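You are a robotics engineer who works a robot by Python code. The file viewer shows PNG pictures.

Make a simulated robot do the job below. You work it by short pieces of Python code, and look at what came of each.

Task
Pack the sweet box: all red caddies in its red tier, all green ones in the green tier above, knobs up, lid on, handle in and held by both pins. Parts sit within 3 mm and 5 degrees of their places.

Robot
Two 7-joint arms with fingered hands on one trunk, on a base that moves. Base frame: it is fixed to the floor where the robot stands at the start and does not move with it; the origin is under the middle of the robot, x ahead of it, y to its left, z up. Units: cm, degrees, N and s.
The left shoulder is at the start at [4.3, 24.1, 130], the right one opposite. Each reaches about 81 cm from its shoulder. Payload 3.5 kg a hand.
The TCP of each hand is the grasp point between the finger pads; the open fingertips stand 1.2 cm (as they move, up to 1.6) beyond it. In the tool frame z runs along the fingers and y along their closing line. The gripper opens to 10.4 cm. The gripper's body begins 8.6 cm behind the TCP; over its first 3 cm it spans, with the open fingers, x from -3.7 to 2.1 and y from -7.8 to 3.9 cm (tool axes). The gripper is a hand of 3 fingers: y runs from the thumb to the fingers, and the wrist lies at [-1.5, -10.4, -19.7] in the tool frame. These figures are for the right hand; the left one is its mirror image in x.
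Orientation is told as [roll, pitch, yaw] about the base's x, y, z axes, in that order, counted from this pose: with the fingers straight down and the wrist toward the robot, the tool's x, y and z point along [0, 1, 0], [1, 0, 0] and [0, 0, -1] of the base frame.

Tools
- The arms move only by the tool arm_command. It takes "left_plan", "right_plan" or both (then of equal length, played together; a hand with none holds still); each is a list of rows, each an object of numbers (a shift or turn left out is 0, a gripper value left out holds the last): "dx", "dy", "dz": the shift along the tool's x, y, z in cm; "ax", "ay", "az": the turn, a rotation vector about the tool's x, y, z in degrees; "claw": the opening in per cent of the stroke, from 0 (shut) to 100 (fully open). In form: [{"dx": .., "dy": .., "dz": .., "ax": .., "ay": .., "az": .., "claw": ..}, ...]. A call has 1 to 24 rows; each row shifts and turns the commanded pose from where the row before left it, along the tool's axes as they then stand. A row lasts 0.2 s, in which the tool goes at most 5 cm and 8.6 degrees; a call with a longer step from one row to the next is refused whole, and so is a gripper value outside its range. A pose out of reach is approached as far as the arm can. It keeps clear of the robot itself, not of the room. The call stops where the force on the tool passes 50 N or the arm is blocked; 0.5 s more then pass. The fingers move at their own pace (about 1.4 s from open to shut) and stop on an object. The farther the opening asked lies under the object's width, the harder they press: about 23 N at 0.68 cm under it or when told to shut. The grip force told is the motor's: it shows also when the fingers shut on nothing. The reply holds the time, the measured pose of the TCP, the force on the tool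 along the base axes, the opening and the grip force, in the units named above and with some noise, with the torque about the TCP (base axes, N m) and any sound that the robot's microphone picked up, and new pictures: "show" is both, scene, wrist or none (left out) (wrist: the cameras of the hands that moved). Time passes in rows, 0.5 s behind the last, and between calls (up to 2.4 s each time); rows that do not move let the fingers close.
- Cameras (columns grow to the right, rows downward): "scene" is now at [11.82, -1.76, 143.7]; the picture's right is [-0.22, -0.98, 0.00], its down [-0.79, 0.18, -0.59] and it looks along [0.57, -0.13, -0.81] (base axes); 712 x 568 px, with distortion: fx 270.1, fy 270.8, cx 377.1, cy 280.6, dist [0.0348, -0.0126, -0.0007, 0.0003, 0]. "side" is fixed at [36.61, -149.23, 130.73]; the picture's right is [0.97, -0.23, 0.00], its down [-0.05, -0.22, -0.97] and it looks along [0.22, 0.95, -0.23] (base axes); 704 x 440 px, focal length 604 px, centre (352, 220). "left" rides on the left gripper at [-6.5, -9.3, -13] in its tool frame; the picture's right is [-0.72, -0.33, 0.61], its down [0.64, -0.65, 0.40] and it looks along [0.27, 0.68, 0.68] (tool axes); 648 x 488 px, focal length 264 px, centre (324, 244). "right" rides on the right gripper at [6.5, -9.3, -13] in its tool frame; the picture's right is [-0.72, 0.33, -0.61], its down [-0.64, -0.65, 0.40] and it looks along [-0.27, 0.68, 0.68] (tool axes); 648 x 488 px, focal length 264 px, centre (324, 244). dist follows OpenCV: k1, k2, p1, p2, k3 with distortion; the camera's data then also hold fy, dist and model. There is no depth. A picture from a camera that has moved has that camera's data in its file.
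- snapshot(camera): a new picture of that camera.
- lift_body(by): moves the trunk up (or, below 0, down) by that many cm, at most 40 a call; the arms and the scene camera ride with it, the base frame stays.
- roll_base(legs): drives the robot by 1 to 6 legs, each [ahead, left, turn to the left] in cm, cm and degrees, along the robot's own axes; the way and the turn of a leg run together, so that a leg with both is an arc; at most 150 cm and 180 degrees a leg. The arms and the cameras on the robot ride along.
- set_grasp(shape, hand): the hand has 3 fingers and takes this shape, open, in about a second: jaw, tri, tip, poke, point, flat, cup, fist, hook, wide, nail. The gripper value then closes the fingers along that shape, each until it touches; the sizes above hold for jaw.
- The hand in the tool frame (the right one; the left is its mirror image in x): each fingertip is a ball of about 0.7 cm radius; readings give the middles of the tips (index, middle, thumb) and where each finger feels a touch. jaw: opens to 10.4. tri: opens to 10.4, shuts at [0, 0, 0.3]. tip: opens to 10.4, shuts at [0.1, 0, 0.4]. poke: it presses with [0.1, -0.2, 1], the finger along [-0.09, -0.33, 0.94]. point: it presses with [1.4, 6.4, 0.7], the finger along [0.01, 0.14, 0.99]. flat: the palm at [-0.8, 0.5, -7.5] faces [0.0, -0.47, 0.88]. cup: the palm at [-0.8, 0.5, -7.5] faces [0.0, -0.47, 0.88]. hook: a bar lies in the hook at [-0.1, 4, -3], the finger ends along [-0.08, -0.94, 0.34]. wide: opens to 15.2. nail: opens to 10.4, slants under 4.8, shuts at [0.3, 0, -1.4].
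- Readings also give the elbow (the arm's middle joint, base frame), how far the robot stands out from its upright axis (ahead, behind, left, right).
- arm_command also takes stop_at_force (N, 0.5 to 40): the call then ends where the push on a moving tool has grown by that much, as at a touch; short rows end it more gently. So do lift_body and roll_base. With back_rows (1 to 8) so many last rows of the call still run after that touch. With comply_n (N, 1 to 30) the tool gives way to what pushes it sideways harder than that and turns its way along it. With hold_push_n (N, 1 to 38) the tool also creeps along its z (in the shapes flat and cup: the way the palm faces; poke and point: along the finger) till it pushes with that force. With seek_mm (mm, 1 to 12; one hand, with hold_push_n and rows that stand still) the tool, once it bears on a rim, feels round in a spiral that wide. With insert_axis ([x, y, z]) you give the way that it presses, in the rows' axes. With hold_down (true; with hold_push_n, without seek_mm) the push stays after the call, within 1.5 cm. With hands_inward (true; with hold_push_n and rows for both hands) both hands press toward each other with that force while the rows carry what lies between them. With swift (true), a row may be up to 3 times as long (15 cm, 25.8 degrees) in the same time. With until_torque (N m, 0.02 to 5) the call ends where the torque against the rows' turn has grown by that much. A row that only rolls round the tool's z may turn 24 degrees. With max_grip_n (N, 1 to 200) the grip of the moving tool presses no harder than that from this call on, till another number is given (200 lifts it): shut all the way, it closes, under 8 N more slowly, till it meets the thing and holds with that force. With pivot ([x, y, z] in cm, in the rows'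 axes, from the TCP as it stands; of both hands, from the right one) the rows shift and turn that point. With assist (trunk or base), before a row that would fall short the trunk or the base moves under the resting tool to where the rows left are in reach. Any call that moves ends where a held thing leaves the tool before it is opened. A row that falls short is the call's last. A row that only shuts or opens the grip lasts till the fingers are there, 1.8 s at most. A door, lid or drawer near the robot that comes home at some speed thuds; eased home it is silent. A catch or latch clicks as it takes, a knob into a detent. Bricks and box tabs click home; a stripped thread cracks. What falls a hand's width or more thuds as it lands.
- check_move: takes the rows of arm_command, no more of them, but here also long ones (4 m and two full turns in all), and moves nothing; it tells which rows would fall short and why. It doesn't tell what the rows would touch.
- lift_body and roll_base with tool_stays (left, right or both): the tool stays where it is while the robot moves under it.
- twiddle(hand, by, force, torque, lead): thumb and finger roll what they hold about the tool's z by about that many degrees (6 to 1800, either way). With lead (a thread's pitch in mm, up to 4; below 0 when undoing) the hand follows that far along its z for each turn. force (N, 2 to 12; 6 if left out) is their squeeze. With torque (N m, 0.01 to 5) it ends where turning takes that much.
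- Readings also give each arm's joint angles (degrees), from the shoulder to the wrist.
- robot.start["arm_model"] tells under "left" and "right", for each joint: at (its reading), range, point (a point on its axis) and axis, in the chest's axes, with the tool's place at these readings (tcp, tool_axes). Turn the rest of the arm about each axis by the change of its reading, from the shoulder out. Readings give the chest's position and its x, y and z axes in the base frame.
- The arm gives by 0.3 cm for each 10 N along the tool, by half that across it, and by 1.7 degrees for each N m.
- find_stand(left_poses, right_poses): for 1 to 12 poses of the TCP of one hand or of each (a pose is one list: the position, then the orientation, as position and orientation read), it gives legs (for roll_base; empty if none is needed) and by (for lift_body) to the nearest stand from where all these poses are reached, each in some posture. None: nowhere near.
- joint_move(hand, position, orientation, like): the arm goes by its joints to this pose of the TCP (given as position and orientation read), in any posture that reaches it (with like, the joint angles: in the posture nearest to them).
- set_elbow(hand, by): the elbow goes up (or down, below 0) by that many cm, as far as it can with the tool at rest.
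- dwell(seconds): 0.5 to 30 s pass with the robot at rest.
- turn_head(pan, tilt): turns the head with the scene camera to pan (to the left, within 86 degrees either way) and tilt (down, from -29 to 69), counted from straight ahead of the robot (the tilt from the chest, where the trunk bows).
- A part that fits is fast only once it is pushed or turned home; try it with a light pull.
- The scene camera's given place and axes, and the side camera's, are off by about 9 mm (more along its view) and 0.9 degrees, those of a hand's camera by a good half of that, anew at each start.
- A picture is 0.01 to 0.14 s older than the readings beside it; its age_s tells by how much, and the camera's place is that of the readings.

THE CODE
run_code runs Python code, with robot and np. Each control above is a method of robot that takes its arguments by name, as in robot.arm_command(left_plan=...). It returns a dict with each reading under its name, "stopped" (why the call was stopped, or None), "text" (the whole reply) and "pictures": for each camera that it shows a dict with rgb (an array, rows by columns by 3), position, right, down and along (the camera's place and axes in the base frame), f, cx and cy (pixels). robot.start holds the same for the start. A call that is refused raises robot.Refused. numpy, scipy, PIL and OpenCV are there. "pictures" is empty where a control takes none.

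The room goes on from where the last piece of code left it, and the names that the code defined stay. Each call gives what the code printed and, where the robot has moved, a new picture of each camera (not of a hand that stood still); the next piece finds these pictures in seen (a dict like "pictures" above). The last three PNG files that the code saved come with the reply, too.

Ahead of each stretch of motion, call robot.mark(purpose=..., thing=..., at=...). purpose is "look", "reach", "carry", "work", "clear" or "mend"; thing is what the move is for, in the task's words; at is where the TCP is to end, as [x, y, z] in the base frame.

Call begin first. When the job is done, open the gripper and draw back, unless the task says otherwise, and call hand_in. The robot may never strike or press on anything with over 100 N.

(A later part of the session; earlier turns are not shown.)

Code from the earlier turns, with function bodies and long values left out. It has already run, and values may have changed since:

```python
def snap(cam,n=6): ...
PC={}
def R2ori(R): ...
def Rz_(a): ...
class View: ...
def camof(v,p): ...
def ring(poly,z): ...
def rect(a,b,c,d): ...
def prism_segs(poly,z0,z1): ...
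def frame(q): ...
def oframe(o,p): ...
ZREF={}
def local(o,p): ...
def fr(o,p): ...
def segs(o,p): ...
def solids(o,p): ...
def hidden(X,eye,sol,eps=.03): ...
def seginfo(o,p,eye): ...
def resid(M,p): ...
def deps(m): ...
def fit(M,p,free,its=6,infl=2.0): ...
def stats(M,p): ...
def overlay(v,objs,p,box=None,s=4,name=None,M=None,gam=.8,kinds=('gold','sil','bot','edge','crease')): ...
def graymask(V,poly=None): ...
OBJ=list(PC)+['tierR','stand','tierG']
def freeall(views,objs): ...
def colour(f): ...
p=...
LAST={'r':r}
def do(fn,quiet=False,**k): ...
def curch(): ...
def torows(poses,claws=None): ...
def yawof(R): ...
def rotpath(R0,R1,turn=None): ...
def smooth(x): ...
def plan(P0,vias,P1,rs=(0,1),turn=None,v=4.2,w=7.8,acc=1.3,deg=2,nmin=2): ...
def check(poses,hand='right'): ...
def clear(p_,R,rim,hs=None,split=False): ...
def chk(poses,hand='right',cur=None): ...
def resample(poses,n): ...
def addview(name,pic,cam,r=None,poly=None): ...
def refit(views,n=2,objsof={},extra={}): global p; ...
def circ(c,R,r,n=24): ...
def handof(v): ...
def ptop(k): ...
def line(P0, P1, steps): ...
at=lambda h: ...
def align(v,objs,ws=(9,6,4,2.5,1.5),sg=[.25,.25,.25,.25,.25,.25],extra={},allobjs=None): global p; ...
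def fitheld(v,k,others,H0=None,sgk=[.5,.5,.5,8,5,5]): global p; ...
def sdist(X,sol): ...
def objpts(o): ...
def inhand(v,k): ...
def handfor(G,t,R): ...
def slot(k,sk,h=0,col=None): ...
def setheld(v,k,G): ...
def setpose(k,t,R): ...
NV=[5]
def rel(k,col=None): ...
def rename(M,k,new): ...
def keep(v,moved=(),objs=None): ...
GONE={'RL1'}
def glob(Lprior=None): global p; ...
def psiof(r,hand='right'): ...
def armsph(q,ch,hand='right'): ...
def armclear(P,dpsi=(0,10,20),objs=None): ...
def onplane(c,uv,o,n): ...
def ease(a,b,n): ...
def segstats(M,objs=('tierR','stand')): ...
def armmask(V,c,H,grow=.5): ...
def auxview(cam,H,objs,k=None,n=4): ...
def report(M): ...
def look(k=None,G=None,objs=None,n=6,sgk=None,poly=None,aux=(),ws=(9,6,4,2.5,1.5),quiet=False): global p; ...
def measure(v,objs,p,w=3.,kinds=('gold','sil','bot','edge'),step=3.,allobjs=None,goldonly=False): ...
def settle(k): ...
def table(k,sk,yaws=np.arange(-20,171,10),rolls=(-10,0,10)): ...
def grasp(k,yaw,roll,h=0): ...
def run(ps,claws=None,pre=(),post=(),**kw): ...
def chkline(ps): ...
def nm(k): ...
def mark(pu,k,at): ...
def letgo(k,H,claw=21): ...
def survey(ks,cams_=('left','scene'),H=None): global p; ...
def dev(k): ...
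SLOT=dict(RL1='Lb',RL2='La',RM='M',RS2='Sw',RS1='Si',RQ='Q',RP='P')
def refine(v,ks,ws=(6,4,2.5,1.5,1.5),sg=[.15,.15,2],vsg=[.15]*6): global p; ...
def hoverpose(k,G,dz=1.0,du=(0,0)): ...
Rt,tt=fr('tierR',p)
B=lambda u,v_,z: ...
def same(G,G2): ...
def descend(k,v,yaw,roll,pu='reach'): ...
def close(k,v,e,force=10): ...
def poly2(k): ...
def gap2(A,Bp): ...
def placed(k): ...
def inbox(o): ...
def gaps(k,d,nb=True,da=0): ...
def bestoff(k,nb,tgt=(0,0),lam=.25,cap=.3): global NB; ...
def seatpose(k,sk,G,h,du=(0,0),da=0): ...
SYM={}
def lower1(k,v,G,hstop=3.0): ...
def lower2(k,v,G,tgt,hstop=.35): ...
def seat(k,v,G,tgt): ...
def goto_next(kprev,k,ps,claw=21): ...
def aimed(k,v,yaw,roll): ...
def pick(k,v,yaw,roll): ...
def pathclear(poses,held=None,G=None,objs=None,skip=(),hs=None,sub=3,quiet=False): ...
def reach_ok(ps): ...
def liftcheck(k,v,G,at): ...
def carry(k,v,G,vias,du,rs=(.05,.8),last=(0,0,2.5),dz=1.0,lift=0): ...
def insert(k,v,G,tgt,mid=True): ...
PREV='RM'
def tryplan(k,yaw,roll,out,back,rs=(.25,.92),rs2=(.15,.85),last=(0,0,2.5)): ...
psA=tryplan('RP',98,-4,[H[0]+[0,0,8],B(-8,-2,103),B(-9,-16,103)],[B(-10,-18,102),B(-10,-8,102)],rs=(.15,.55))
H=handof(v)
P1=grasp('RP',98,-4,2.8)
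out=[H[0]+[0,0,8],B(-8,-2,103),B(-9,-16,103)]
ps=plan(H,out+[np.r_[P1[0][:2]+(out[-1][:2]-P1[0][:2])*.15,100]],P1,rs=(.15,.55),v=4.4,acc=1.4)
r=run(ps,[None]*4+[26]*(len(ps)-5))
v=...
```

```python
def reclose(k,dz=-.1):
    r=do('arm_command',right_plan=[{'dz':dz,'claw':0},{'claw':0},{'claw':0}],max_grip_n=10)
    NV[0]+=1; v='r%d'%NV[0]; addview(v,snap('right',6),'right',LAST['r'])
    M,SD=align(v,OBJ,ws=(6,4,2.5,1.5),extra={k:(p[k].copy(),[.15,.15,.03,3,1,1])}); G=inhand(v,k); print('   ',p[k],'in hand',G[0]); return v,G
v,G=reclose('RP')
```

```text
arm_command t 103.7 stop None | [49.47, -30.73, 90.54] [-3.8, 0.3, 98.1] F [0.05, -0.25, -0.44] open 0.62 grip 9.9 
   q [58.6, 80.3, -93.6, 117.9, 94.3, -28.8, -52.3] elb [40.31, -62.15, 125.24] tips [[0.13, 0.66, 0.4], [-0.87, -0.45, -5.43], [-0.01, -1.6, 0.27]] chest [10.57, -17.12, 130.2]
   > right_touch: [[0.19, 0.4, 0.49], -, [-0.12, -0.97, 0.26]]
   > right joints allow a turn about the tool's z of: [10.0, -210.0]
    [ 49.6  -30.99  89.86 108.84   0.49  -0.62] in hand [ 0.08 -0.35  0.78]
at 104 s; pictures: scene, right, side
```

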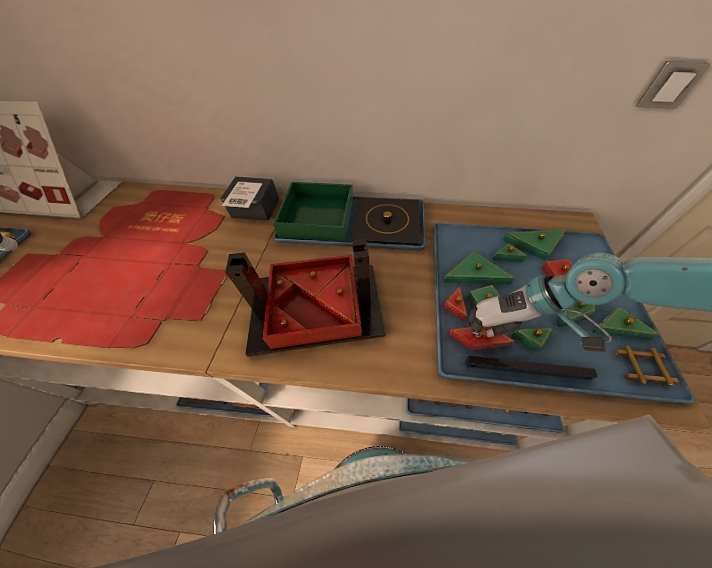

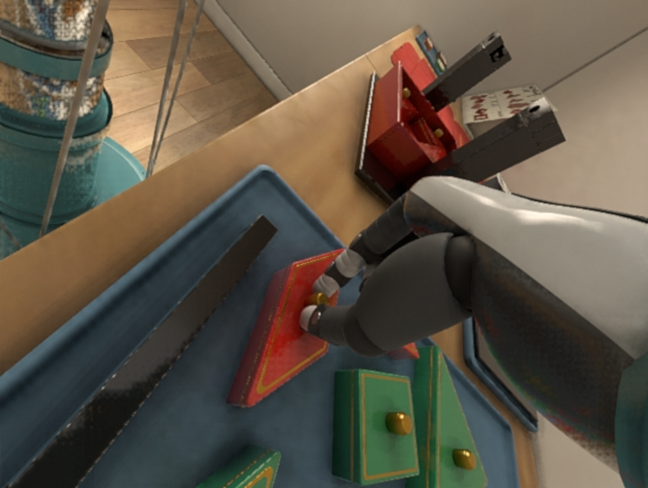

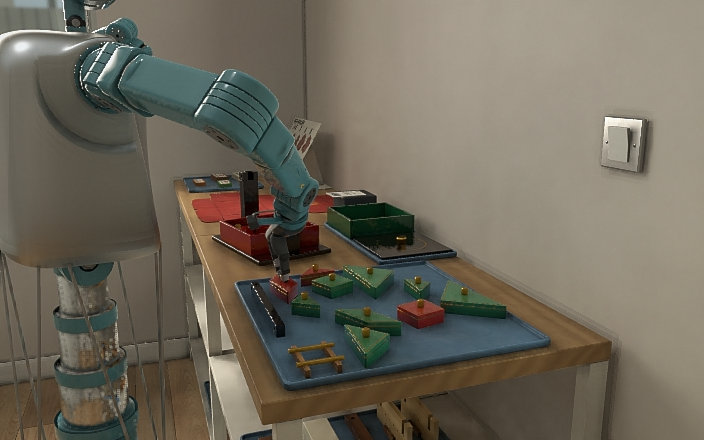

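```python
_look=look
def look(k=None,G=None,objs=None,n=6,sgk=None,**kw):
    if G is not None and sgk is None: sgk=[.04,.04,.06,1.5,1.2,1.2]
    return _look(k,G,objs,n,sgk,**kw)
def seat(k,v,G,tgt):
    H=handof(v); h0=dev(k)[3]; S=lambda h,d:seatpose(k,SLOT[k],G,h,d)
    ps=[H]+[(S(h,tgt)[0],S(h,tgt)[1]) for h in np.r_[max(h0-.08,.1),np.arange(min(h0-.2,.12),-.33,-.11)]]
    r=run(ps,stop_at_force=2); v=look(k,G,aux=('left',),quiet=True,sgk=[.04,.04,.07,1,.6,.6]); print('   dev',dev(k)); return v
v,G,ok=liftcheck('RP',v,G,seatpose('RP','P',G,0)[0])
if ok: v,G,ok=carry('RP',v,G,[B(-10,-18,102),B(-10,-8,102)],(.25,0),rs=(.05,.8))
if ok: v,G,ok=insert('RP',v,G,(-.04,0))
overlay(v,OBJ,p,(100,60,520,488),2.8,'a.png');
```

```text
arm_command t 105.1 stop None | [49.57, -30.62, 95.32] [-3.8, 0.3, 98.1] F [-0.7, -0.8, 0.0] open 0.62 grip 10.2 
   q [62.3, 84.6, -89.4, 123.6, 95.5, -35.3, -48.6] elb [39.09, -63.01, 127.14] tips [[0.13, 0.66, 0.4], [-0.93, -0.17, -5.91], [-0.01, -1.6, 0.27]] chest [10.57, -17.12, 130.2]
   > right_touch: [[0.12, 0.47, 0.31], -, [0.04, -1.0, 0.24]]
   > right joints allow a turn about the tool's z of: [10.0, -210.0]
r74 dv [ 0.05  0.04  0.1  -0.05  0.04 -0.01] hand [ 49.67 -30.54  95.43] [-3.93  0.27 97.93]
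    r74/RP:90+68g/0.08
    RP [ 49.69 -30.91  94.69 108.22  -0.4   -1.33] sd [0.02 0.02 0.05 0.27 0.61 0.44] in hand [ 0.09 -0.37  0.74]
   change in hand: 0.04 cm 1.3 deg
13
  hand: 4.5 5.1 6.2 7.5 6.3 5.1 4.7 4.4 3.8 3.3 2.4 1.9 min stand
  held: 2.3 2.8 4.5 5.3 6.9 5.2 5.2 5.2 4.1 3.2 1.6 1.0 min tierR
arm_command t 108.0 stop None | [44.74, 2.61, 97.58] [-2.7, -0.4, 100.7] F [1.1, -0.5, -0.4] open 0.62 grip 9.6 
   q [74.2, 23.3, -90.4, 101.3, 65.8, -48.3, 3.8] elb [51.02, -35.36, 120.19] tips [[0.13, 0.66, 0.4], [-0.93, -0.17, -5.91], [-0.01, -1.6, 0.27]] chest [10.58, -17.1, 130.17]
   > right_touch: [[0.07, 0.26, 0.35], -, [-0.03, -1.17, 0.35]]
   > right joints allow a turn about the tool's z of: [100.0, -140.0]
r75 dv [ 0.05  0.08  0.1  -0.1   0.   -0.01] hand [44.83  2.74 97.7 ] [ -2.82  -0.55 100.71]
    r75/RL1:36+30g/0.12 r75/RL2:72+85g/0.22 r75/RM:22+2g/0.27 r75/tierR:430+0g/0.32 r75/stand:165+0g/0.44 r75/tierG:141+0g/0.29
    r75/RP:101+67g/0.12 lx76/RP:55+38g/0.09
    RP [ 44.84   2.37  96.98 111.26  -0.07   0.62] sd [0.01 0.01 0.03 0.18 0.36 0.33] in hand [ 0.09 -0.38  0.71]
   dev [0.06 0.05 0.28 5.77 0.16 0.6 ]
   offset [0.16 0.  ] {'w': 0.3}
   offset [0.12 0.22] {'w': 0.26, 'RL2': 0.27, 'RM': 0.26}
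  hand: 2.1 2.1 2.2 2.1 1.5 1.4 1.3 min tierR
  held: 0.9 0.6 0.4 0.3 0.3 0.3 0.3 min tierR
  arm: psi -84 elbz 118 m44 clear 2.0; psi -69 elbz 113 m43 clear 2.0
arm_command t 110.0 stop None | [44.96, 2.74, 94.91] [-3.2, -0.7, 100.7] F [-0.5, -0.2, -0.6] open 0.76 grip 9.8 
   q [71.3, 22.6, -91.7, 98.6, 62.9, -45.8, 2.8] elb [50.45, -34.9, 118.93] tips [[0.09, 0.87, 0.36], [-0.93, -0.17, -5.91], [-0.03, -1.4, 0.36]] chest [10.58, -17.11, 130.16]
   > right_touch: [[0.06, 0.41, 0.42], -, [-0.01, -0.98, 0.29]]
   > right joints allow a turn about the tool's z of: [170.0, -120.0]
r77 dv [ 0.07  0.01  0.14  0.1  -0.01 -0.12] hand [44.95  2.83 94.96] [ -3.31  -0.6  100.75]
    r77/RP:54+68g/0.13 lx78/RP:32+41g/0.08
    RP [ 44.95   2.53  94.28 110.67  -0.59  -0.44] sd [0.01 0.02 0.03 0.18 0.38 0.57] in hand [ 0.1  -0.3   0.68]
   dev [ 0.21  0.16 -0.31  3.06 -0.71 -0.2 ]
   change in hand: 0.09 cm 1.1 deg
   offset [0.12 0.22] {'w': 0.26, 'RL2': 0.27, 'RM': 0.26}
arm_command t 111.9 stop None | [44.59, 2.58, 92.13] [-3.2, -1.1, 100.6] F [-1.3, 0.4, -0.9] open 0.76 grip 9.9 
   q [68.1, 22.5, -92.7, 96.5, 60.6, -42.8, 1.6] elb [49.85, -35.46, 117.59] tips [[0.09, 0.87, 0.36], [-0.93, -0.17, -5.91], [-0.03, -1.4, 0.36]] chest [10.58, -17.11, 130.16]
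   > right_touch: [[0.15, 0.37, 0.33], -, [0.05, -1.05, 0.36]]
   > right joints allow a turn about the tool's z of: [120.0, -110.0]
r79 dv [ 0.16  0.03  0.05 -0.14 -0.13 -0.03] hand [44.75  2.56 92.27] [ -3.25  -0.95 100.74]
    r79/RP:41+31g/0.10 lx80/RP:14+17g/0.17
    RP [ 44.75   2.28  91.58 110.73  -0.35  -1.01] sd [0.02 0.03 0.04 0.22 0.64 0.84] in hand [ 0.09 -0.29  0.68]
   dev [-0.06  0.   -0.25  0.36 -0.68 -0.82]
   change in hand: 0.01 cm 0.7 deg
arm_command t 113.2 stop stopped in row 4 (right hand): the force on the tool changed by as much as was asked; the commanded pose now lies on the row's line, as far along as the tool got | [44.75, 2.42, 91.92] [-2.2, -1.4, 101.2] F [-0.7, -0.2, -1.4] open 0.77 grip 9.9 
   q [67.9, 22.6, -92.7, 95.5, 63.0, -41.6, -0.8] elb [49.87, -35.4, 117.1] tips [[0.09, 0.87, 0.36], [-0.93, -0.17, -5.91], [-0.03, -1.4, 0.36]] chest [10.58, -17.11, 130.16]
   > right_touch: [[0.18, 0.46, 0.38], -, [0.03, -1.01, 0.26]]
   > right joints allow a turn about the tool's z of: [120.0, -110.0]
   > stopped in row 4 (right hand): the force on the tool changed by as much as was asked; the commanded pose now lies on the row's line, as far along as the tool got
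r81 dv [-0.02 -0.04  0.17 -0.06 -0.07 -0.1 ] hand [44.74  2.55 91.96] [ -2.26  -1.51 101.24]
    r81/RP:39+27g/0.12 lx82/RP:11+20g/0.14
    RP [ 44.74   2.29  91.27 111.3   -0.    -0.08] sd [0.02 0.03 0.03 0.18 0.42 0.54] in hand [ 0.08 -0.28  0.68]
   dev [-0.07  0.01  0.32  0.05 -0.03 -0.07]
at 113 s; pictures: scene, right, side, a.png
```

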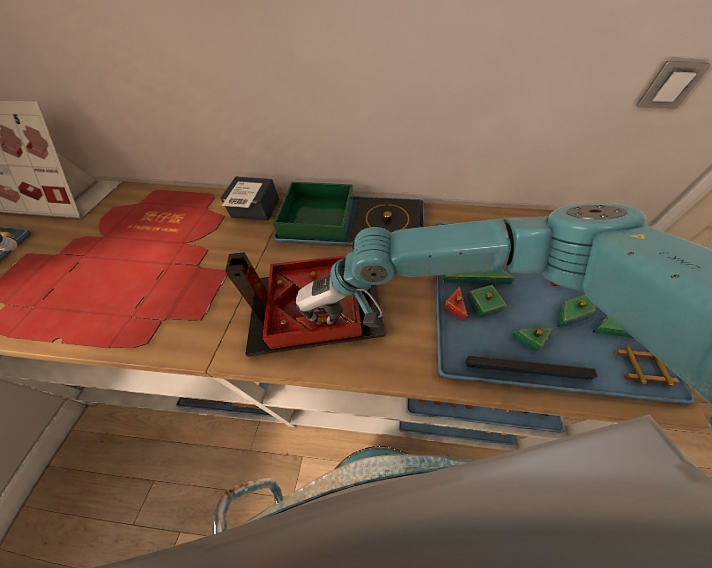

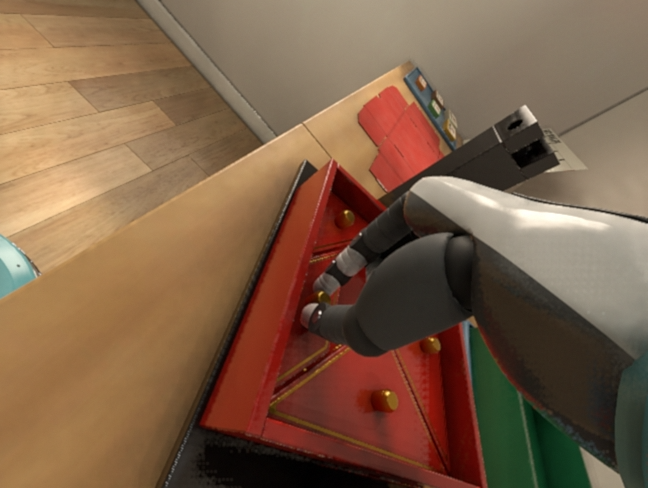

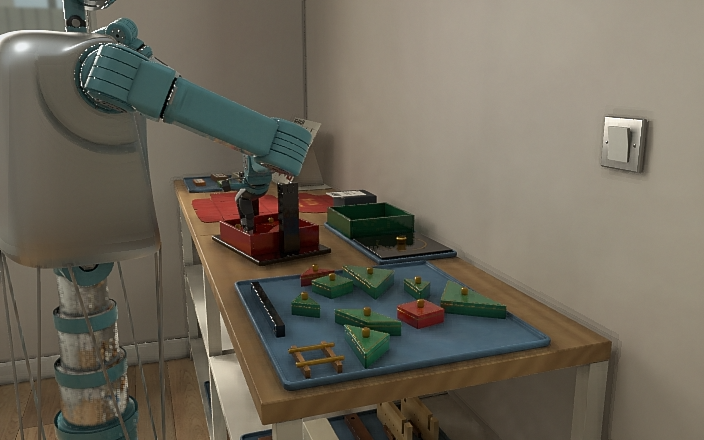

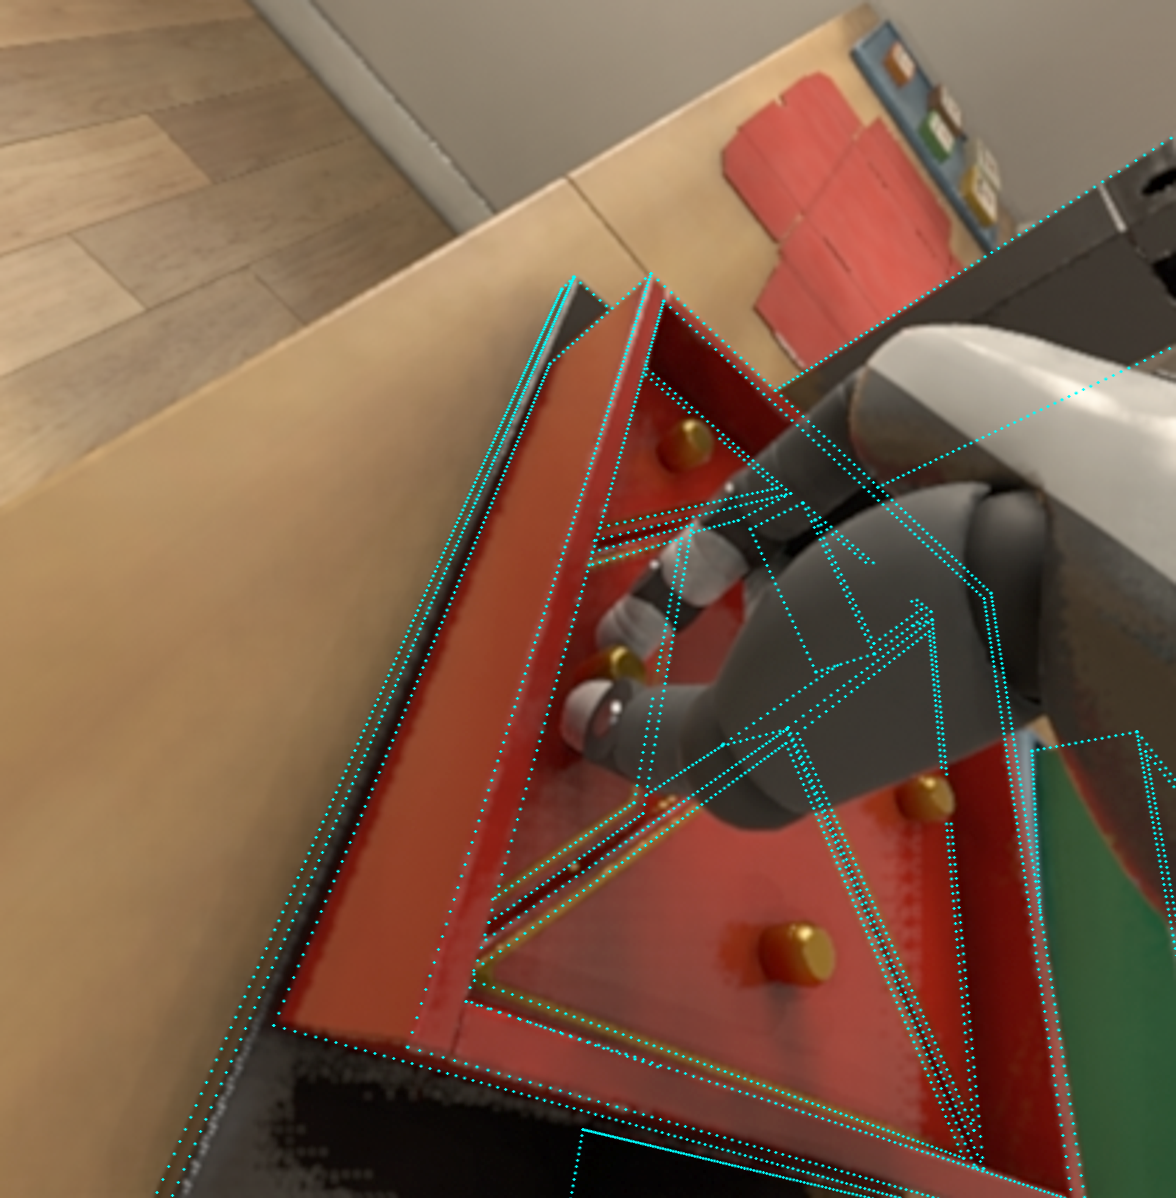

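```python
settle('RP'); H=handof(v); PREV='RP'; SYM['RQ']=-90
psA=tryplan('RQ',14,0,[H[0]+[0,0,9],B(-8,-15,103),B(-2,-32,102)],[B(13,-19,102),B(10,-1,102)],rs=(.4,.93))
```

```text
23
  hand: 0.6 0.7 1.1 2.2 2.2 1.9 1.4 2.1 6.3 9.7 9.5 9.3 9.1 8.9 8.6 8.3 7.8 6.9 6.2 4.6 3.0 2.6 min tierR
  place [48.82 11.09 91.91] [ 0.    0.   60.76] [1.81 1.88]
23
  hand: 1.9 2.1 2.4 4.4 6.3 7.5 8.6 9.2 9.4 9.5 9.5 7.3 6.2 4.9 5.2 4.4 3.5 4.6 3.6 2.4 1.9 1.8 min stand
  held: 1.7 1.6 1.5 2.2 4.1 5.3 6.4 7.0 7.2 7.3 7.3 7.4 5.8 4.9 5.1 4.2 4.2 4.7 2.9 1.7 1.2 1.0 min tierR
  all: every row is in reach
at 113 s; pictures: scene, side
```

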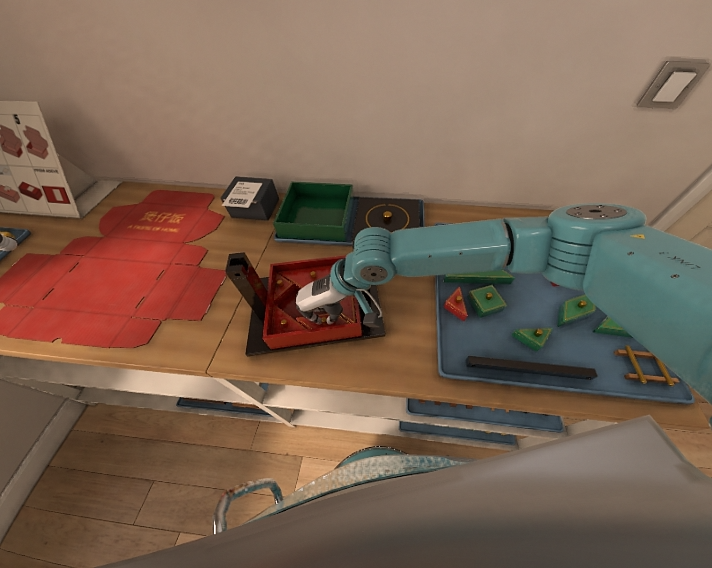

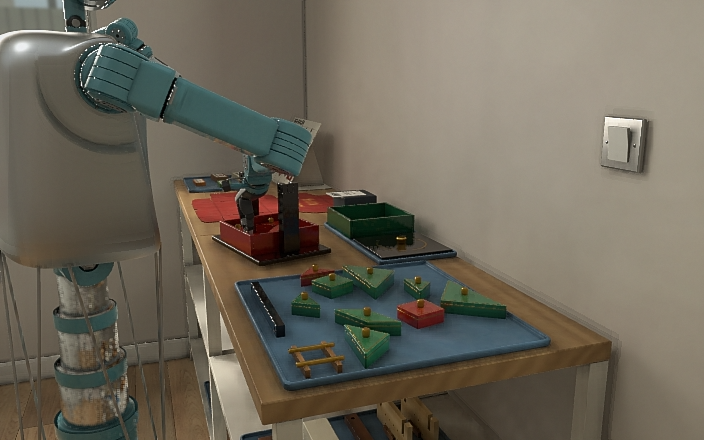

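```python
HC=.35
def close(k,v,e,force=10):
    e=np.array(e); e[1]*=.5; r=LAST['r']; touching=r.get('right_touch') is not None and any(t is not None for t in r['right_touch'])
    if touching: e[2]=min(e[2],-.05)
    elif e[2]<0: e[2]=min(0,e[2]+.05)
    row=[{'dx':float(e[0]),'dy':float(e[1]),'dz':float(e[2])}] if (touching or abs(e[0])>.09 or abs(e[1])>.12 or abs(e[2])>.07) else []
    r=do('arm_command',right_plan=row+[{'claw':0}],max_grip_n=force); GONE.add(k); setpose(k,*fr(k,p)[::-1])
    if r['right_grip_force']<3: return reclose(k,-.08)
    NV[0]+=1; v='r%d'%NV[0]; addview(v,snap('right',6),'right',LAST['r'])
    M,SD=align(v,OBJ,ws=(6,4,2.5,1.5),extra={k:(p[k].copy(),[.15,.15,.03,3,1,1])}); G=inhand(v,k); print('   ',p[k],'in hand',G[0])
    return v,G
def goto_next(kprev,k,ps,claw=22):
    r=letgo(kprev,ps[0],claw); print('   opened',r['right_opening'],r.get('right_touch'))
    mark('reach',k,ps[-1][0]); r=run(ps,[None]*4+[26]*(len(ps)-5))
    if r['stopped']: raise RuntimeError(r['stopped'])
    v=look(k,quiet=True); survey([o for o in PC if ZREF.get(o) and o[0]==kprev[0]]); return v
psA=tryplan('RQ',9,0,[H[0]+[0,0,9],B(-11,-14,103),B(-3,-32,102)],[B(13,-19,102),B(10,-1,102)],rs=(.4,.93))
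v=goto_next('RP','RQ',psA); v,G=pick('RQ',v,9,0)
```

```text
24
  hand: 0.6 0.7 1.1 2.4 3.7 4.0 3.5 3.0 5.3 9.4 9.5 9.4 9.2 9.0 8.8 8.6 8.3 7.7 6.8 6.3 4.5 3.0 2.7 min tierR
  place [48.82 11.08 91.95] [ 0.    0.   55.76] [1.95 2.04]
23
  hand: 2.0 2.2 2.5 4.4 6.3 7.6 8.6 9.2 9.4 9.5 9.5 7.3 5.9 4.9 5.1 4.3 3.5 4.8 3.7 2.5 2.0 2.0 min stand
  held: 1.7 1.6 1.5 2.2 4.1 5.3 6.4 7.0 7.2 7.2 7.3 7.4 5.8 4.9 5.1 4.2 4.2 4.7 2.9 1.7 1.2 1.0 min tierR
  all: every row is in reach
   opened 2.82 [None, None, [0.39, -2.85, 1.19]]
arm_command t 119.8 stop None | [72.19, -51.39, 93.1] [-0.2, 0.2, 8.7] F [0.5, 0.7, 0.0] open 2.46 grip 0.0 
   q [57.7, 83.9, -83.6, 86.4, 63.0, -27.5, 37.6] elb [39.52, -62.63, 126.54] tips [[0.1, 2.09, 0.45], [-0.83, -0.41, -4.82], [0.0, -2.14, 0.32]] chest [10.57, -17.12, 130.21]
   > right joints allow a turn about the tool's z of: [130.0, 0.0]
r83 dv [ 0.1  -0.09  0.01 -0.1  -0.07 -0.04] hand [ 72.13 -51.31  93.27] [-0.09  0.38  8.67]
    r83/RQ:65+47g/0.10
    RQ [ 72.23 -51.13 -25.84] sd [0.01 0.01 0.24] in hand [0.16 0.15 3.43]
    lx84/RL1:51+23g/0.10 lx84/RL2:48+34g/0.13 lx84/RM:25+21g/0.10 lx84/RS2:7+5g/0.21 lx84/RP:34+35g/0.12 sx85/RL1:28+0g/0.36 sx85/RL2:34+4g/0.44 sx85/RM:16+3g/0.09 sx85/RS2:14+0g/0.22 sx85/RP:16+6g/0.16
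    RL1 [-0.01 -0.06  0.33 -0.   -0.    0.  ] sd [0.03 0.02 0.33]
    RL2 [ 0.04  0.02 -0.74 -0.   -0.    0.  ] sd [0.02 0.02 0.23]
    RM [-0.08  0.03  0.03 -0.   -0.    0.  ] sd [0.04 0.07 0.34]
    RS2 [ 0.05  0.11  0.2  -0.   -0.    0.  ] sd [0.07 0.04 1.15]
    RP [-0.01  0.03  0.56 -0.   -0.    0.  ] sd [0.02 0.03 0.28]
   hover error [-0.21 -0.11 -0.1 ] samples 112
arm_command t 121.6 stop None | [72.36, -51.22, 90.56] [-0.1, -0.3, 9.1] F [-0.1, -0.4, 0.0] open 2.46 grip 0.1 
   q [54.9, 81.0, -84.5, 82.9, 60.1, -23.3, 40.1] elb [40.24, -62.6, 125.28] tips [[0.1, 2.09, 0.45], [-0.83, -0.41, -4.82], [0.0, -2.14, 0.32]] chest [10.57, -17.12, 130.21]
   > right joints allow a turn about the tool's z of: [130.0, 0.0]
r86 dv [ 0.09 -0.05 -0.   -0.09 -0.12 -0.05] hand [ 72.31 -51.18  90.65] [ 0.01 -0.16  9.16]
    r86/RQ:67+45g/0.11
    RQ [ 72.23 -51.14 -25.78] sd [0.01 0.01 0.23] in hand [ 0.06 -0.07  0.8 ]
   pinch error (tool axes) [-0.02  0.03  0.07]
arm_command t 122.7 stop None | [72.32, -51.22, 90.51] [-0.1, -0.2, 9.1] F [0.2, 0.4, 0.1] open 0.73 grip 10.3 
   q [54.8, 81.0, -84.4, 82.9, 59.9, -23.3, 40.2] elb [40.24, -62.6, 125.28] tips [[0.05, 1.14, 0.34], [-0.83, -0.41, -4.82], [0.01, -1.3, 0.35]] chest [10.57, -17.12, 130.2]
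   > right_touch: [[0.16, 0.64, 0.45], -, [0.08, -0.76, 0.37]]
   > right joints allow a turn about the tool's z of: [130.0, 0.0]
    [ 72.23 -51.16  89.84 -25.22   0.17   0.13] in hand [ 0.03 -0.04  0.77]
at 123 s; pictures: scene, right, side
```

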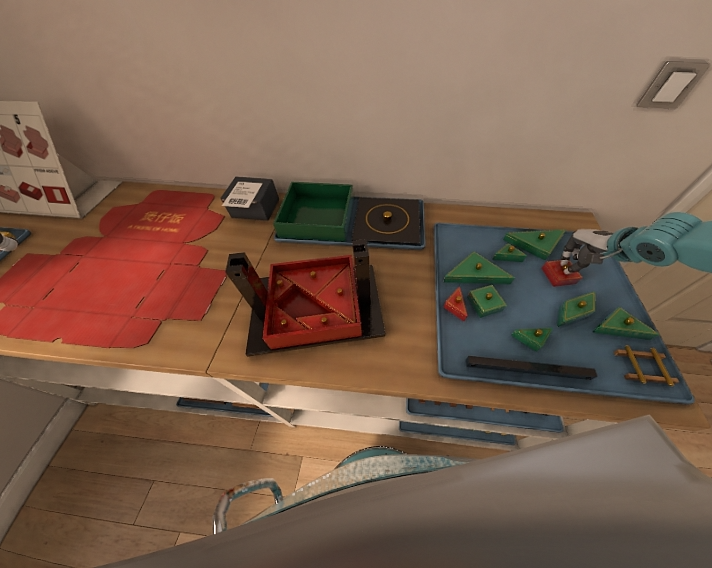

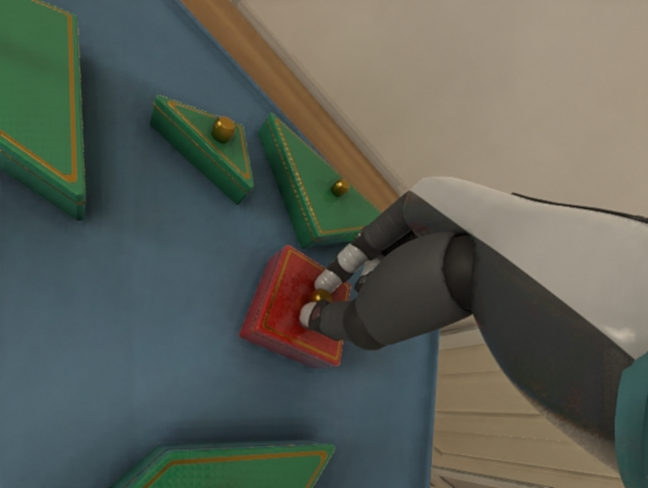

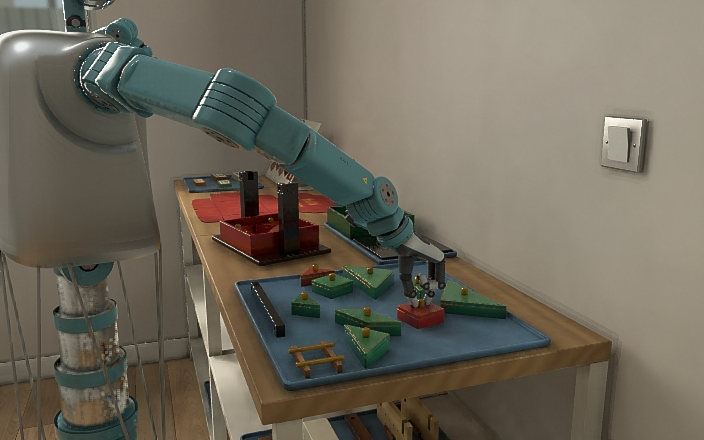

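```python
def carry(k,v,G,vias,du,rs=(.15,.8),last=(0,0,2.5),dz=1.0,up=11):
    H=handof(v); P1=hoverpose(k,G,dz,du); vi=[H[0]+[0,0,up]]+vias+[P1[0]+Rt@np.array(last,float)]
    for vv in (4.2,4.5,4.75,4.9):
        ps=plan(H,vi,P1,rs=rs,v=vv,acc=1.25 if vv<4.7 else 1.5,w=8.2)
        if len(ps)<=25: break
    print(len(ps)); c=pathclear(ps,k,G)
    if c[4:-4].min()<1.5 or c.min()<.45 or not reach_ok(ps+[seatpose(k,SLOT[k],G,0)]): print('NOT RUN'); return v,G,False
    mark('carry',k,seatpose(k,SLOT[k],G,0)[0])
    r=run(ps); v=look(k,G,aux=('left',),sgk=[.06,.06,.08,3,3,3],quiet=True); print('   dev',dev(k)); G2=inhand(v,k)
    return v,G2,same(G,G2) and r['stopped'] is None
def insert2(k,v,G,tgt):
    ps=lower2(k,v,G,tgt); armclear(ps[-1],(0,15))
    r=run(ps,stop_at_force=3); v=look(k,G,aux=('left',),quiet=True); print('   dev',dev(k)); G2=inhand(v,k)
    if (r['stopped'] and dev(k)[3]>.12) or not same(G,G2): return v,G2,False
    if not r['stopped']: v=seat(k,v,G2,tgt)
    return v,inhand(v,k),True
v,G,ok=carry('RQ',v,G,[B(13,-19,102),B(9,0,102)],(0,0),last=(0,0,7),dz=-1.3)
if ok: overlay(v,OBJ,p,(100,60,520,488),2.8,'a.png');
```

```text
25
  hand: 2.0 2.3 2.5 4.6 6.4 7.5 8.6 9.1 9.4 9.5 9.5 8.4 7.2 5.2 4.7 4.7 3.9 3.2 4.1 4.0 2.5 2.1 2.0 2.0 min stand
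  held: 1.7 1.6 1.5 2.4 4.0 5.3 6.3 6.8 7.1 7.2 7.2 7.3 7.4 5.3 4.8 4.8 3.9 3.9 4.6 3.2 1.7 1.0 0.2 0.2 min tierR
NOT RUN
at 123 s; pictures: none, as the robot has not moved
```

```python
v,G,ok=carry('RQ',v,G,[B(13,-19,102),B(9,0,102)],(-.05,-.4),last=(0,-.3,7),dz=-1.3)
if ok: overlay(v,OBJ,p,(100,60,520,488),2.8,'a.png');
```

```text
25
  hand: 2.0 2.2 2.5 4.6 6.4 7.5 8.5 9.1 9.4 9.5 9.5 8.6 7.2 5.4 4.7 4.7 4.0 3.3 3.9 4.4 3.0 2.5 2.4 2.4 min GL1
  held: 1.7 1.6 1.5 2.3 4.0 5.2 6.3 6.8 7.1 7.2 7.2 7.3 7.4 5.5 4.8 4.8 4.0 3.9 4.7 3.6 2.2 1.0 0.6 0.6 min tierR
arm_command t 128.1 stop None | [48.88, 10.77, 95.04] [-0.1, -0.5, 55.2] F [0.3, -0.5, -1.0] open 0.73 grip 10.1 
   q [68.5, 5.3, -87.4, 82.8, 35.2, -62.9, 55.0] elb [47.29, -26.7, 117.24] tips [[0.05, 1.14, 0.34], [-0.76, -0.18, -5.87], [0.02, -1.18, 0.23]] chest [10.54, -17.0, 130.37]
   > right_touch: [[0.12, 0.7, 0.47], -, [0.09, -0.68, 0.36]]
   > right joints allow a turn about the tool's z of: [70.0, -80.0]
r88 dv [ 0.05  0.09 -0.04  0.03 -0.09 -0.1 ] hand [48.91 10.59 95.24] [-0.04 -0.42 55.39]
    r88/RQ:75+56g/0.18 lx89/RQ:27+12g/0.19
    RQ [48.83 10.61 94.52 20.78 -1.11 -0.46] sd [0.02 0.01 0.03 0.23 0.26 0.3 ] in hand [ 0.08 -0.03  0.72]
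   dev [-0.03 -0.44 -0.2   3.31 -1.2  -0.03]
   change in hand: 0.07 cm 1.4 deg
at 128 s; pictures: scene, right, side, a.png
```

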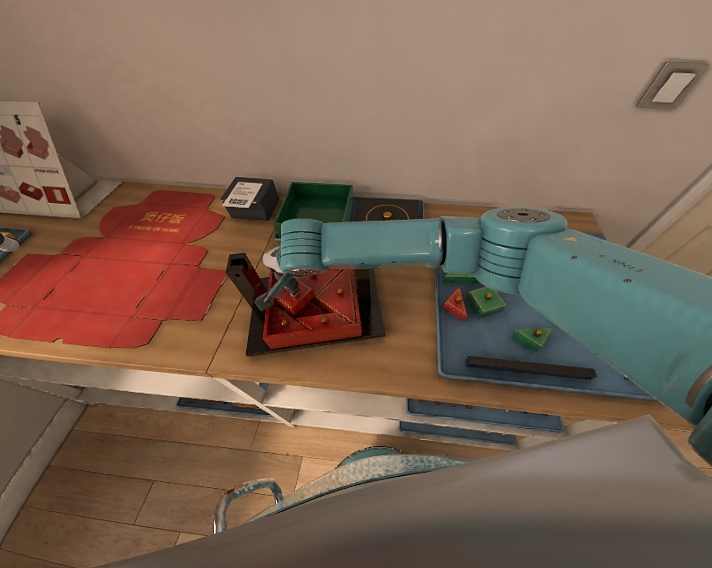

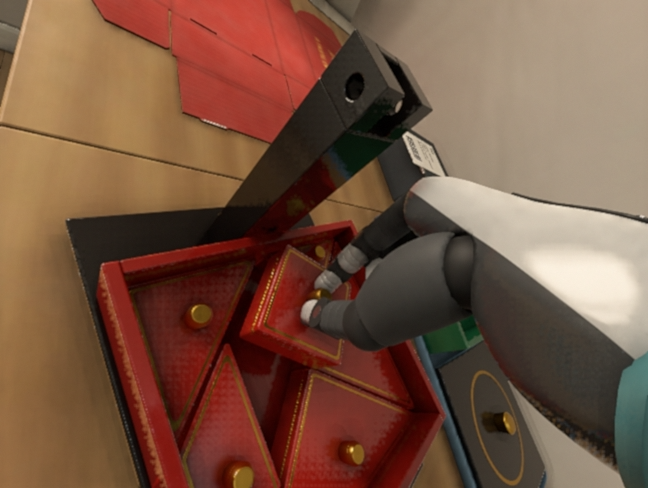

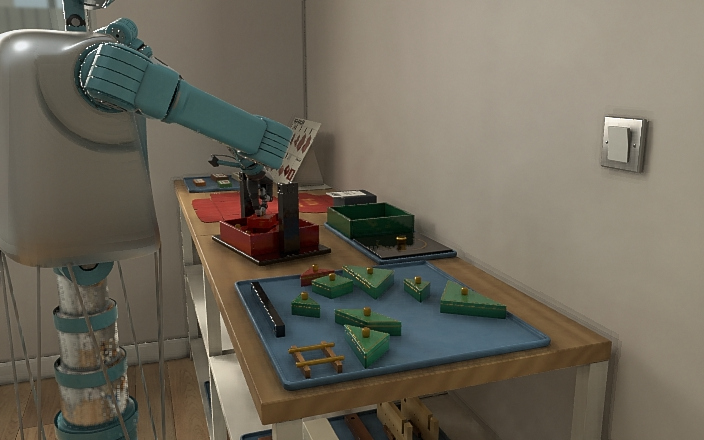

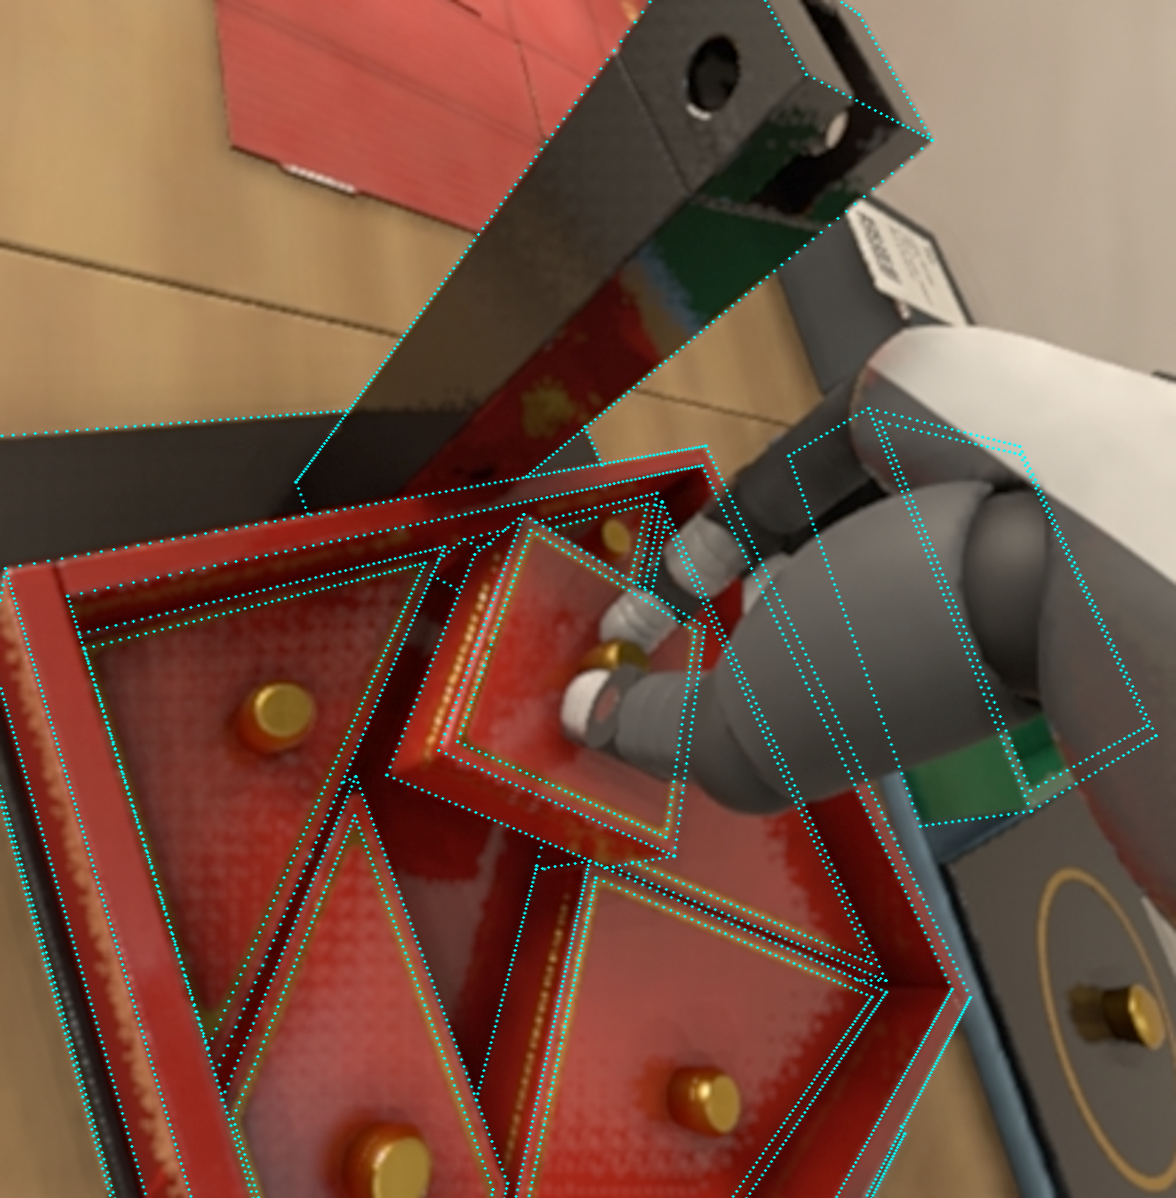

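```python
def refine(v,ks,ws=(2.5,1.5,1.5),sg=[.05,.05,.5],vsg=[.2]*6):
    global p
    mu={k:p[k].copy() for k in ks}; held=[o for o in PC if len(p[o])==6]; Gs={o:inhand(v,o) for o in held}
    for w in ws:
        M=measure(v,[o for o in OBJ if o not in held],p,w,goldonly=w>2,allobjs=OBJ); p,SD=fit(M,p,{'v_'+v:(np.zeros(6),vsg),**{k:(mu[k],sg) for k in ks}})
    for o in held: setheld(v,o,Gs[o])
    print('   '+' '.join('%s%s'%(k,dev(k)[:3]) for k in ks if ZREF.get(k)))
refine(v,placed('RQ')); print(dev('RQ'))
v,G,ok=insert2('RQ',v,G,(.02,.06))
```

```text
RL1[-0.   -0.04  0.55] RL2[ 0.08 -0.02 -0.5 ] RM[-0.06  0.05 -0.02] RS2[0.05 0.09 0.26] RP[-0.02 -0.03  0.21]
[-0.02 -0.43 -0.21  3.32 -1.29  0.09]
   offset [-0.06 -0.04] {'w': 0.28, 'RL1': 0.28, 'RL2': 0.42, 'RM': 0.3, 'RS2': 0.39, 'RP': 0.61}
  arm: psi -76 elbz 116 m27 clear 2.9; psi -61 elbz 113 m26 clear 2.9
arm_command t 129.9 stop None | [48.73, 11.07, 92.37] [0.8, -1.0, 55.7] F [-0.3, 0.1, -0.4] open 0.73 grip 9.8 
   q [66.5, 4.5, -89.3, 79.4, 33.3, -58.2, 55.6] elb [46.77, -26.34, 116.05] tips [[0.05, 1.14, 0.34], [-0.76, -0.18, -5.87], [0.02, -1.18, 0.23]] chest [10.65, -17.03, 130.1]
   > right_touch: [[0.09, 0.69, 0.4], -, [0.17, -0.7, 0.35]]
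   > right joints allow a turn about the tool's z of: [70.0, -80.0]
r90 dv [ 0.03  0.01 -0.02 -0.12 -0.28 -0.26] hand [48.82 11.01 92.57] [ 0.75 -0.94 55.9 ]
    r90/RQ:55+54g/0.14 lx91/RQ:11+17g/0.19
    RQ [48.76 11.04 91.83 21.18 -0.19 -0.16] sd [0.02 0.01 0.03 0.26 0.25 0.38] in hand [ 0.05 -0.02  0.74]
   dev [ 0.06 -0.02  0.2   0.61 -0.24 -0.08]
   change in hand: 0.03 cm 0.1 deg
arm_command t 131.3 stop stopped in row 4 (right hand): the force on the tool changed by as much as was asked; the commanded pose now lies on the row's line, as far along as the tool got | [48.6, 11.14, 91.86] [1.2, -1.3, 55.2] F [-0.4, 0.0, 0.2] open 0.74 grip 9.9 
   q [65.6, 4.3, -89.3, 78.7, 32.1, -57.6, 56.4] elb [46.55, -26.48, 115.79] tips [[0.05, 1.14, 0.34], [-0.76, -0.18, -5.87], [0.02, -1.18, 0.23]] chest [10.64, -17.03, 130.1]
   > right_touch: [[0.17, 0.69, 0.45], -, [0.07, -0.81, 0.36]]
   > right joints allow a turn about the tool's z of: [70.0, -80.0]
   > stopped in row 4 (right hand): the force on the tool changed by as much as was asked; the commanded pose now lies on the row's line, as far along as the tool got
r92 dv [ 0.13 -0.12  0.12 -0.09 -0.21 -0.12] hand [48.72 11.12 91.97] [ 1.11 -1.23 55.37]
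    r92/RQ:51+55g/0.10 lx93/RQ:7+15g/0.19
    RQ [48.68 11.15 91.23 20.68 -0.1  -0.19] sd [0.02 0.01 0.03 0.24 0.23 0.33] in hand [ 0.03 -0.02  0.75]
   dev [ 0.02  0.11 -0.29  0.01 -0.16 -0.14]
at 131 s; pictures: scene, right, side
```

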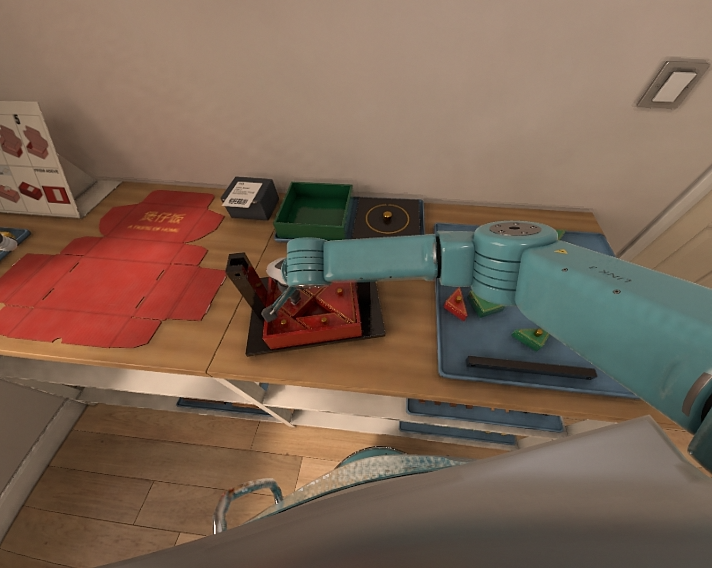

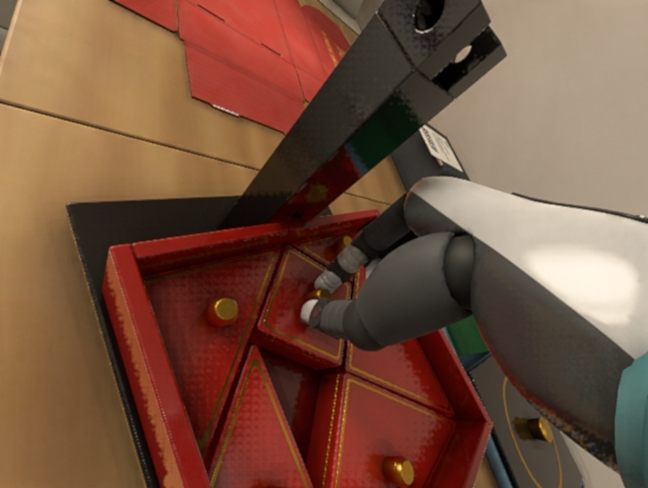

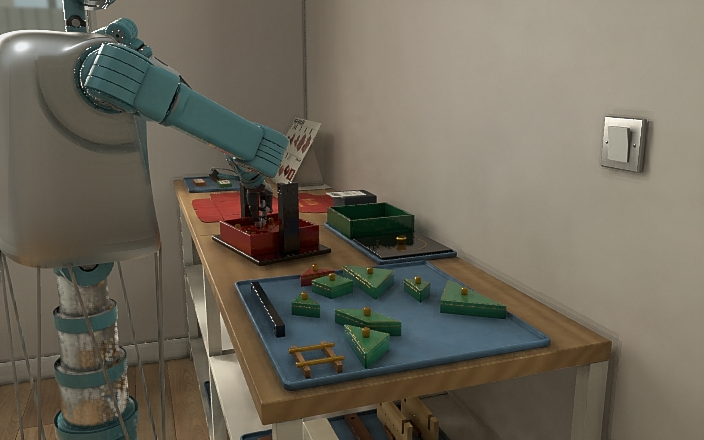

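```python
settle('RQ'); H=handof(v); PREV='RQ'
psA=tryplan('RS1',113,0,[H[0]+[0,0,7],B(9.5,-1,102),B(9,-19,103)],[B(9.5,-20,102),B(9.5,-4,102)],rs=(.35,.93),last=(0,0,4))
psB=tryplan('RS1',113,0,[H[0]+[0,0,7],B(-8,-1,102),B(-10,-18,103)],[B(-10,-19,102),B(-9.5,-5,102)],rs=(.15,.6),rs2=(.5,.9),last=(0,0,4))
```

```text
18
  hand: 0.7 1.0 1.9 2.9 4.5 3.2 2.7 3.1 2.9 4.0 4.0 5.9 8.5 6.8 4.7 3.1 2.5 min RS2
  place [47.64  5.73 91.95] [ 0.    0.   29.83] [6.42 2.97]
20
  hand: 1.3 1.4 1.9 4.3 6.5 9.0 7.4 5.0 4.2 3.7 2.9 3.1 2.5 2.0 4.1 4.8 4.9 3.8 3.8 min GQ
  held: 1.7 1.7 1.8 2.4 5.8 8.1 8.7 6.8 4.6 2.4 2.9 3.8 4.2 3.7 2.6 3.8 3.8 2.2 1.7 min RM
  all: every row is in reach
18
  hand: 0.7 1.0 2.3 3.0 4.7 4.6 4.0 3.4 3.1 3.5 4.1 3.9 4.7 6.8 4.7 3.1 2.5 min RS2
  place [47.64  5.73 91.95] [ 0.    0.   29.83] [6.42 2.97]
22
  hand: 1.3 1.4 2.0 4.4 7.0 5.6 4.1 4.2 4.2 3.8 3.4 2.9 2.5 2.4 2.9 3.4 4.1 4.5 4.7 3.8 3.8 min GQ
  held: 1.7 1.7 1.8 2.6 6.2 7.4 5.4 4.6 4.3 4.3 4.7 5.1 5.0 4.6 4.4 4.3 4.3 4.3 3.8 2.3 1.7 min RM
  all: every row is in reach
at 131 s; pictures: scene, side
```

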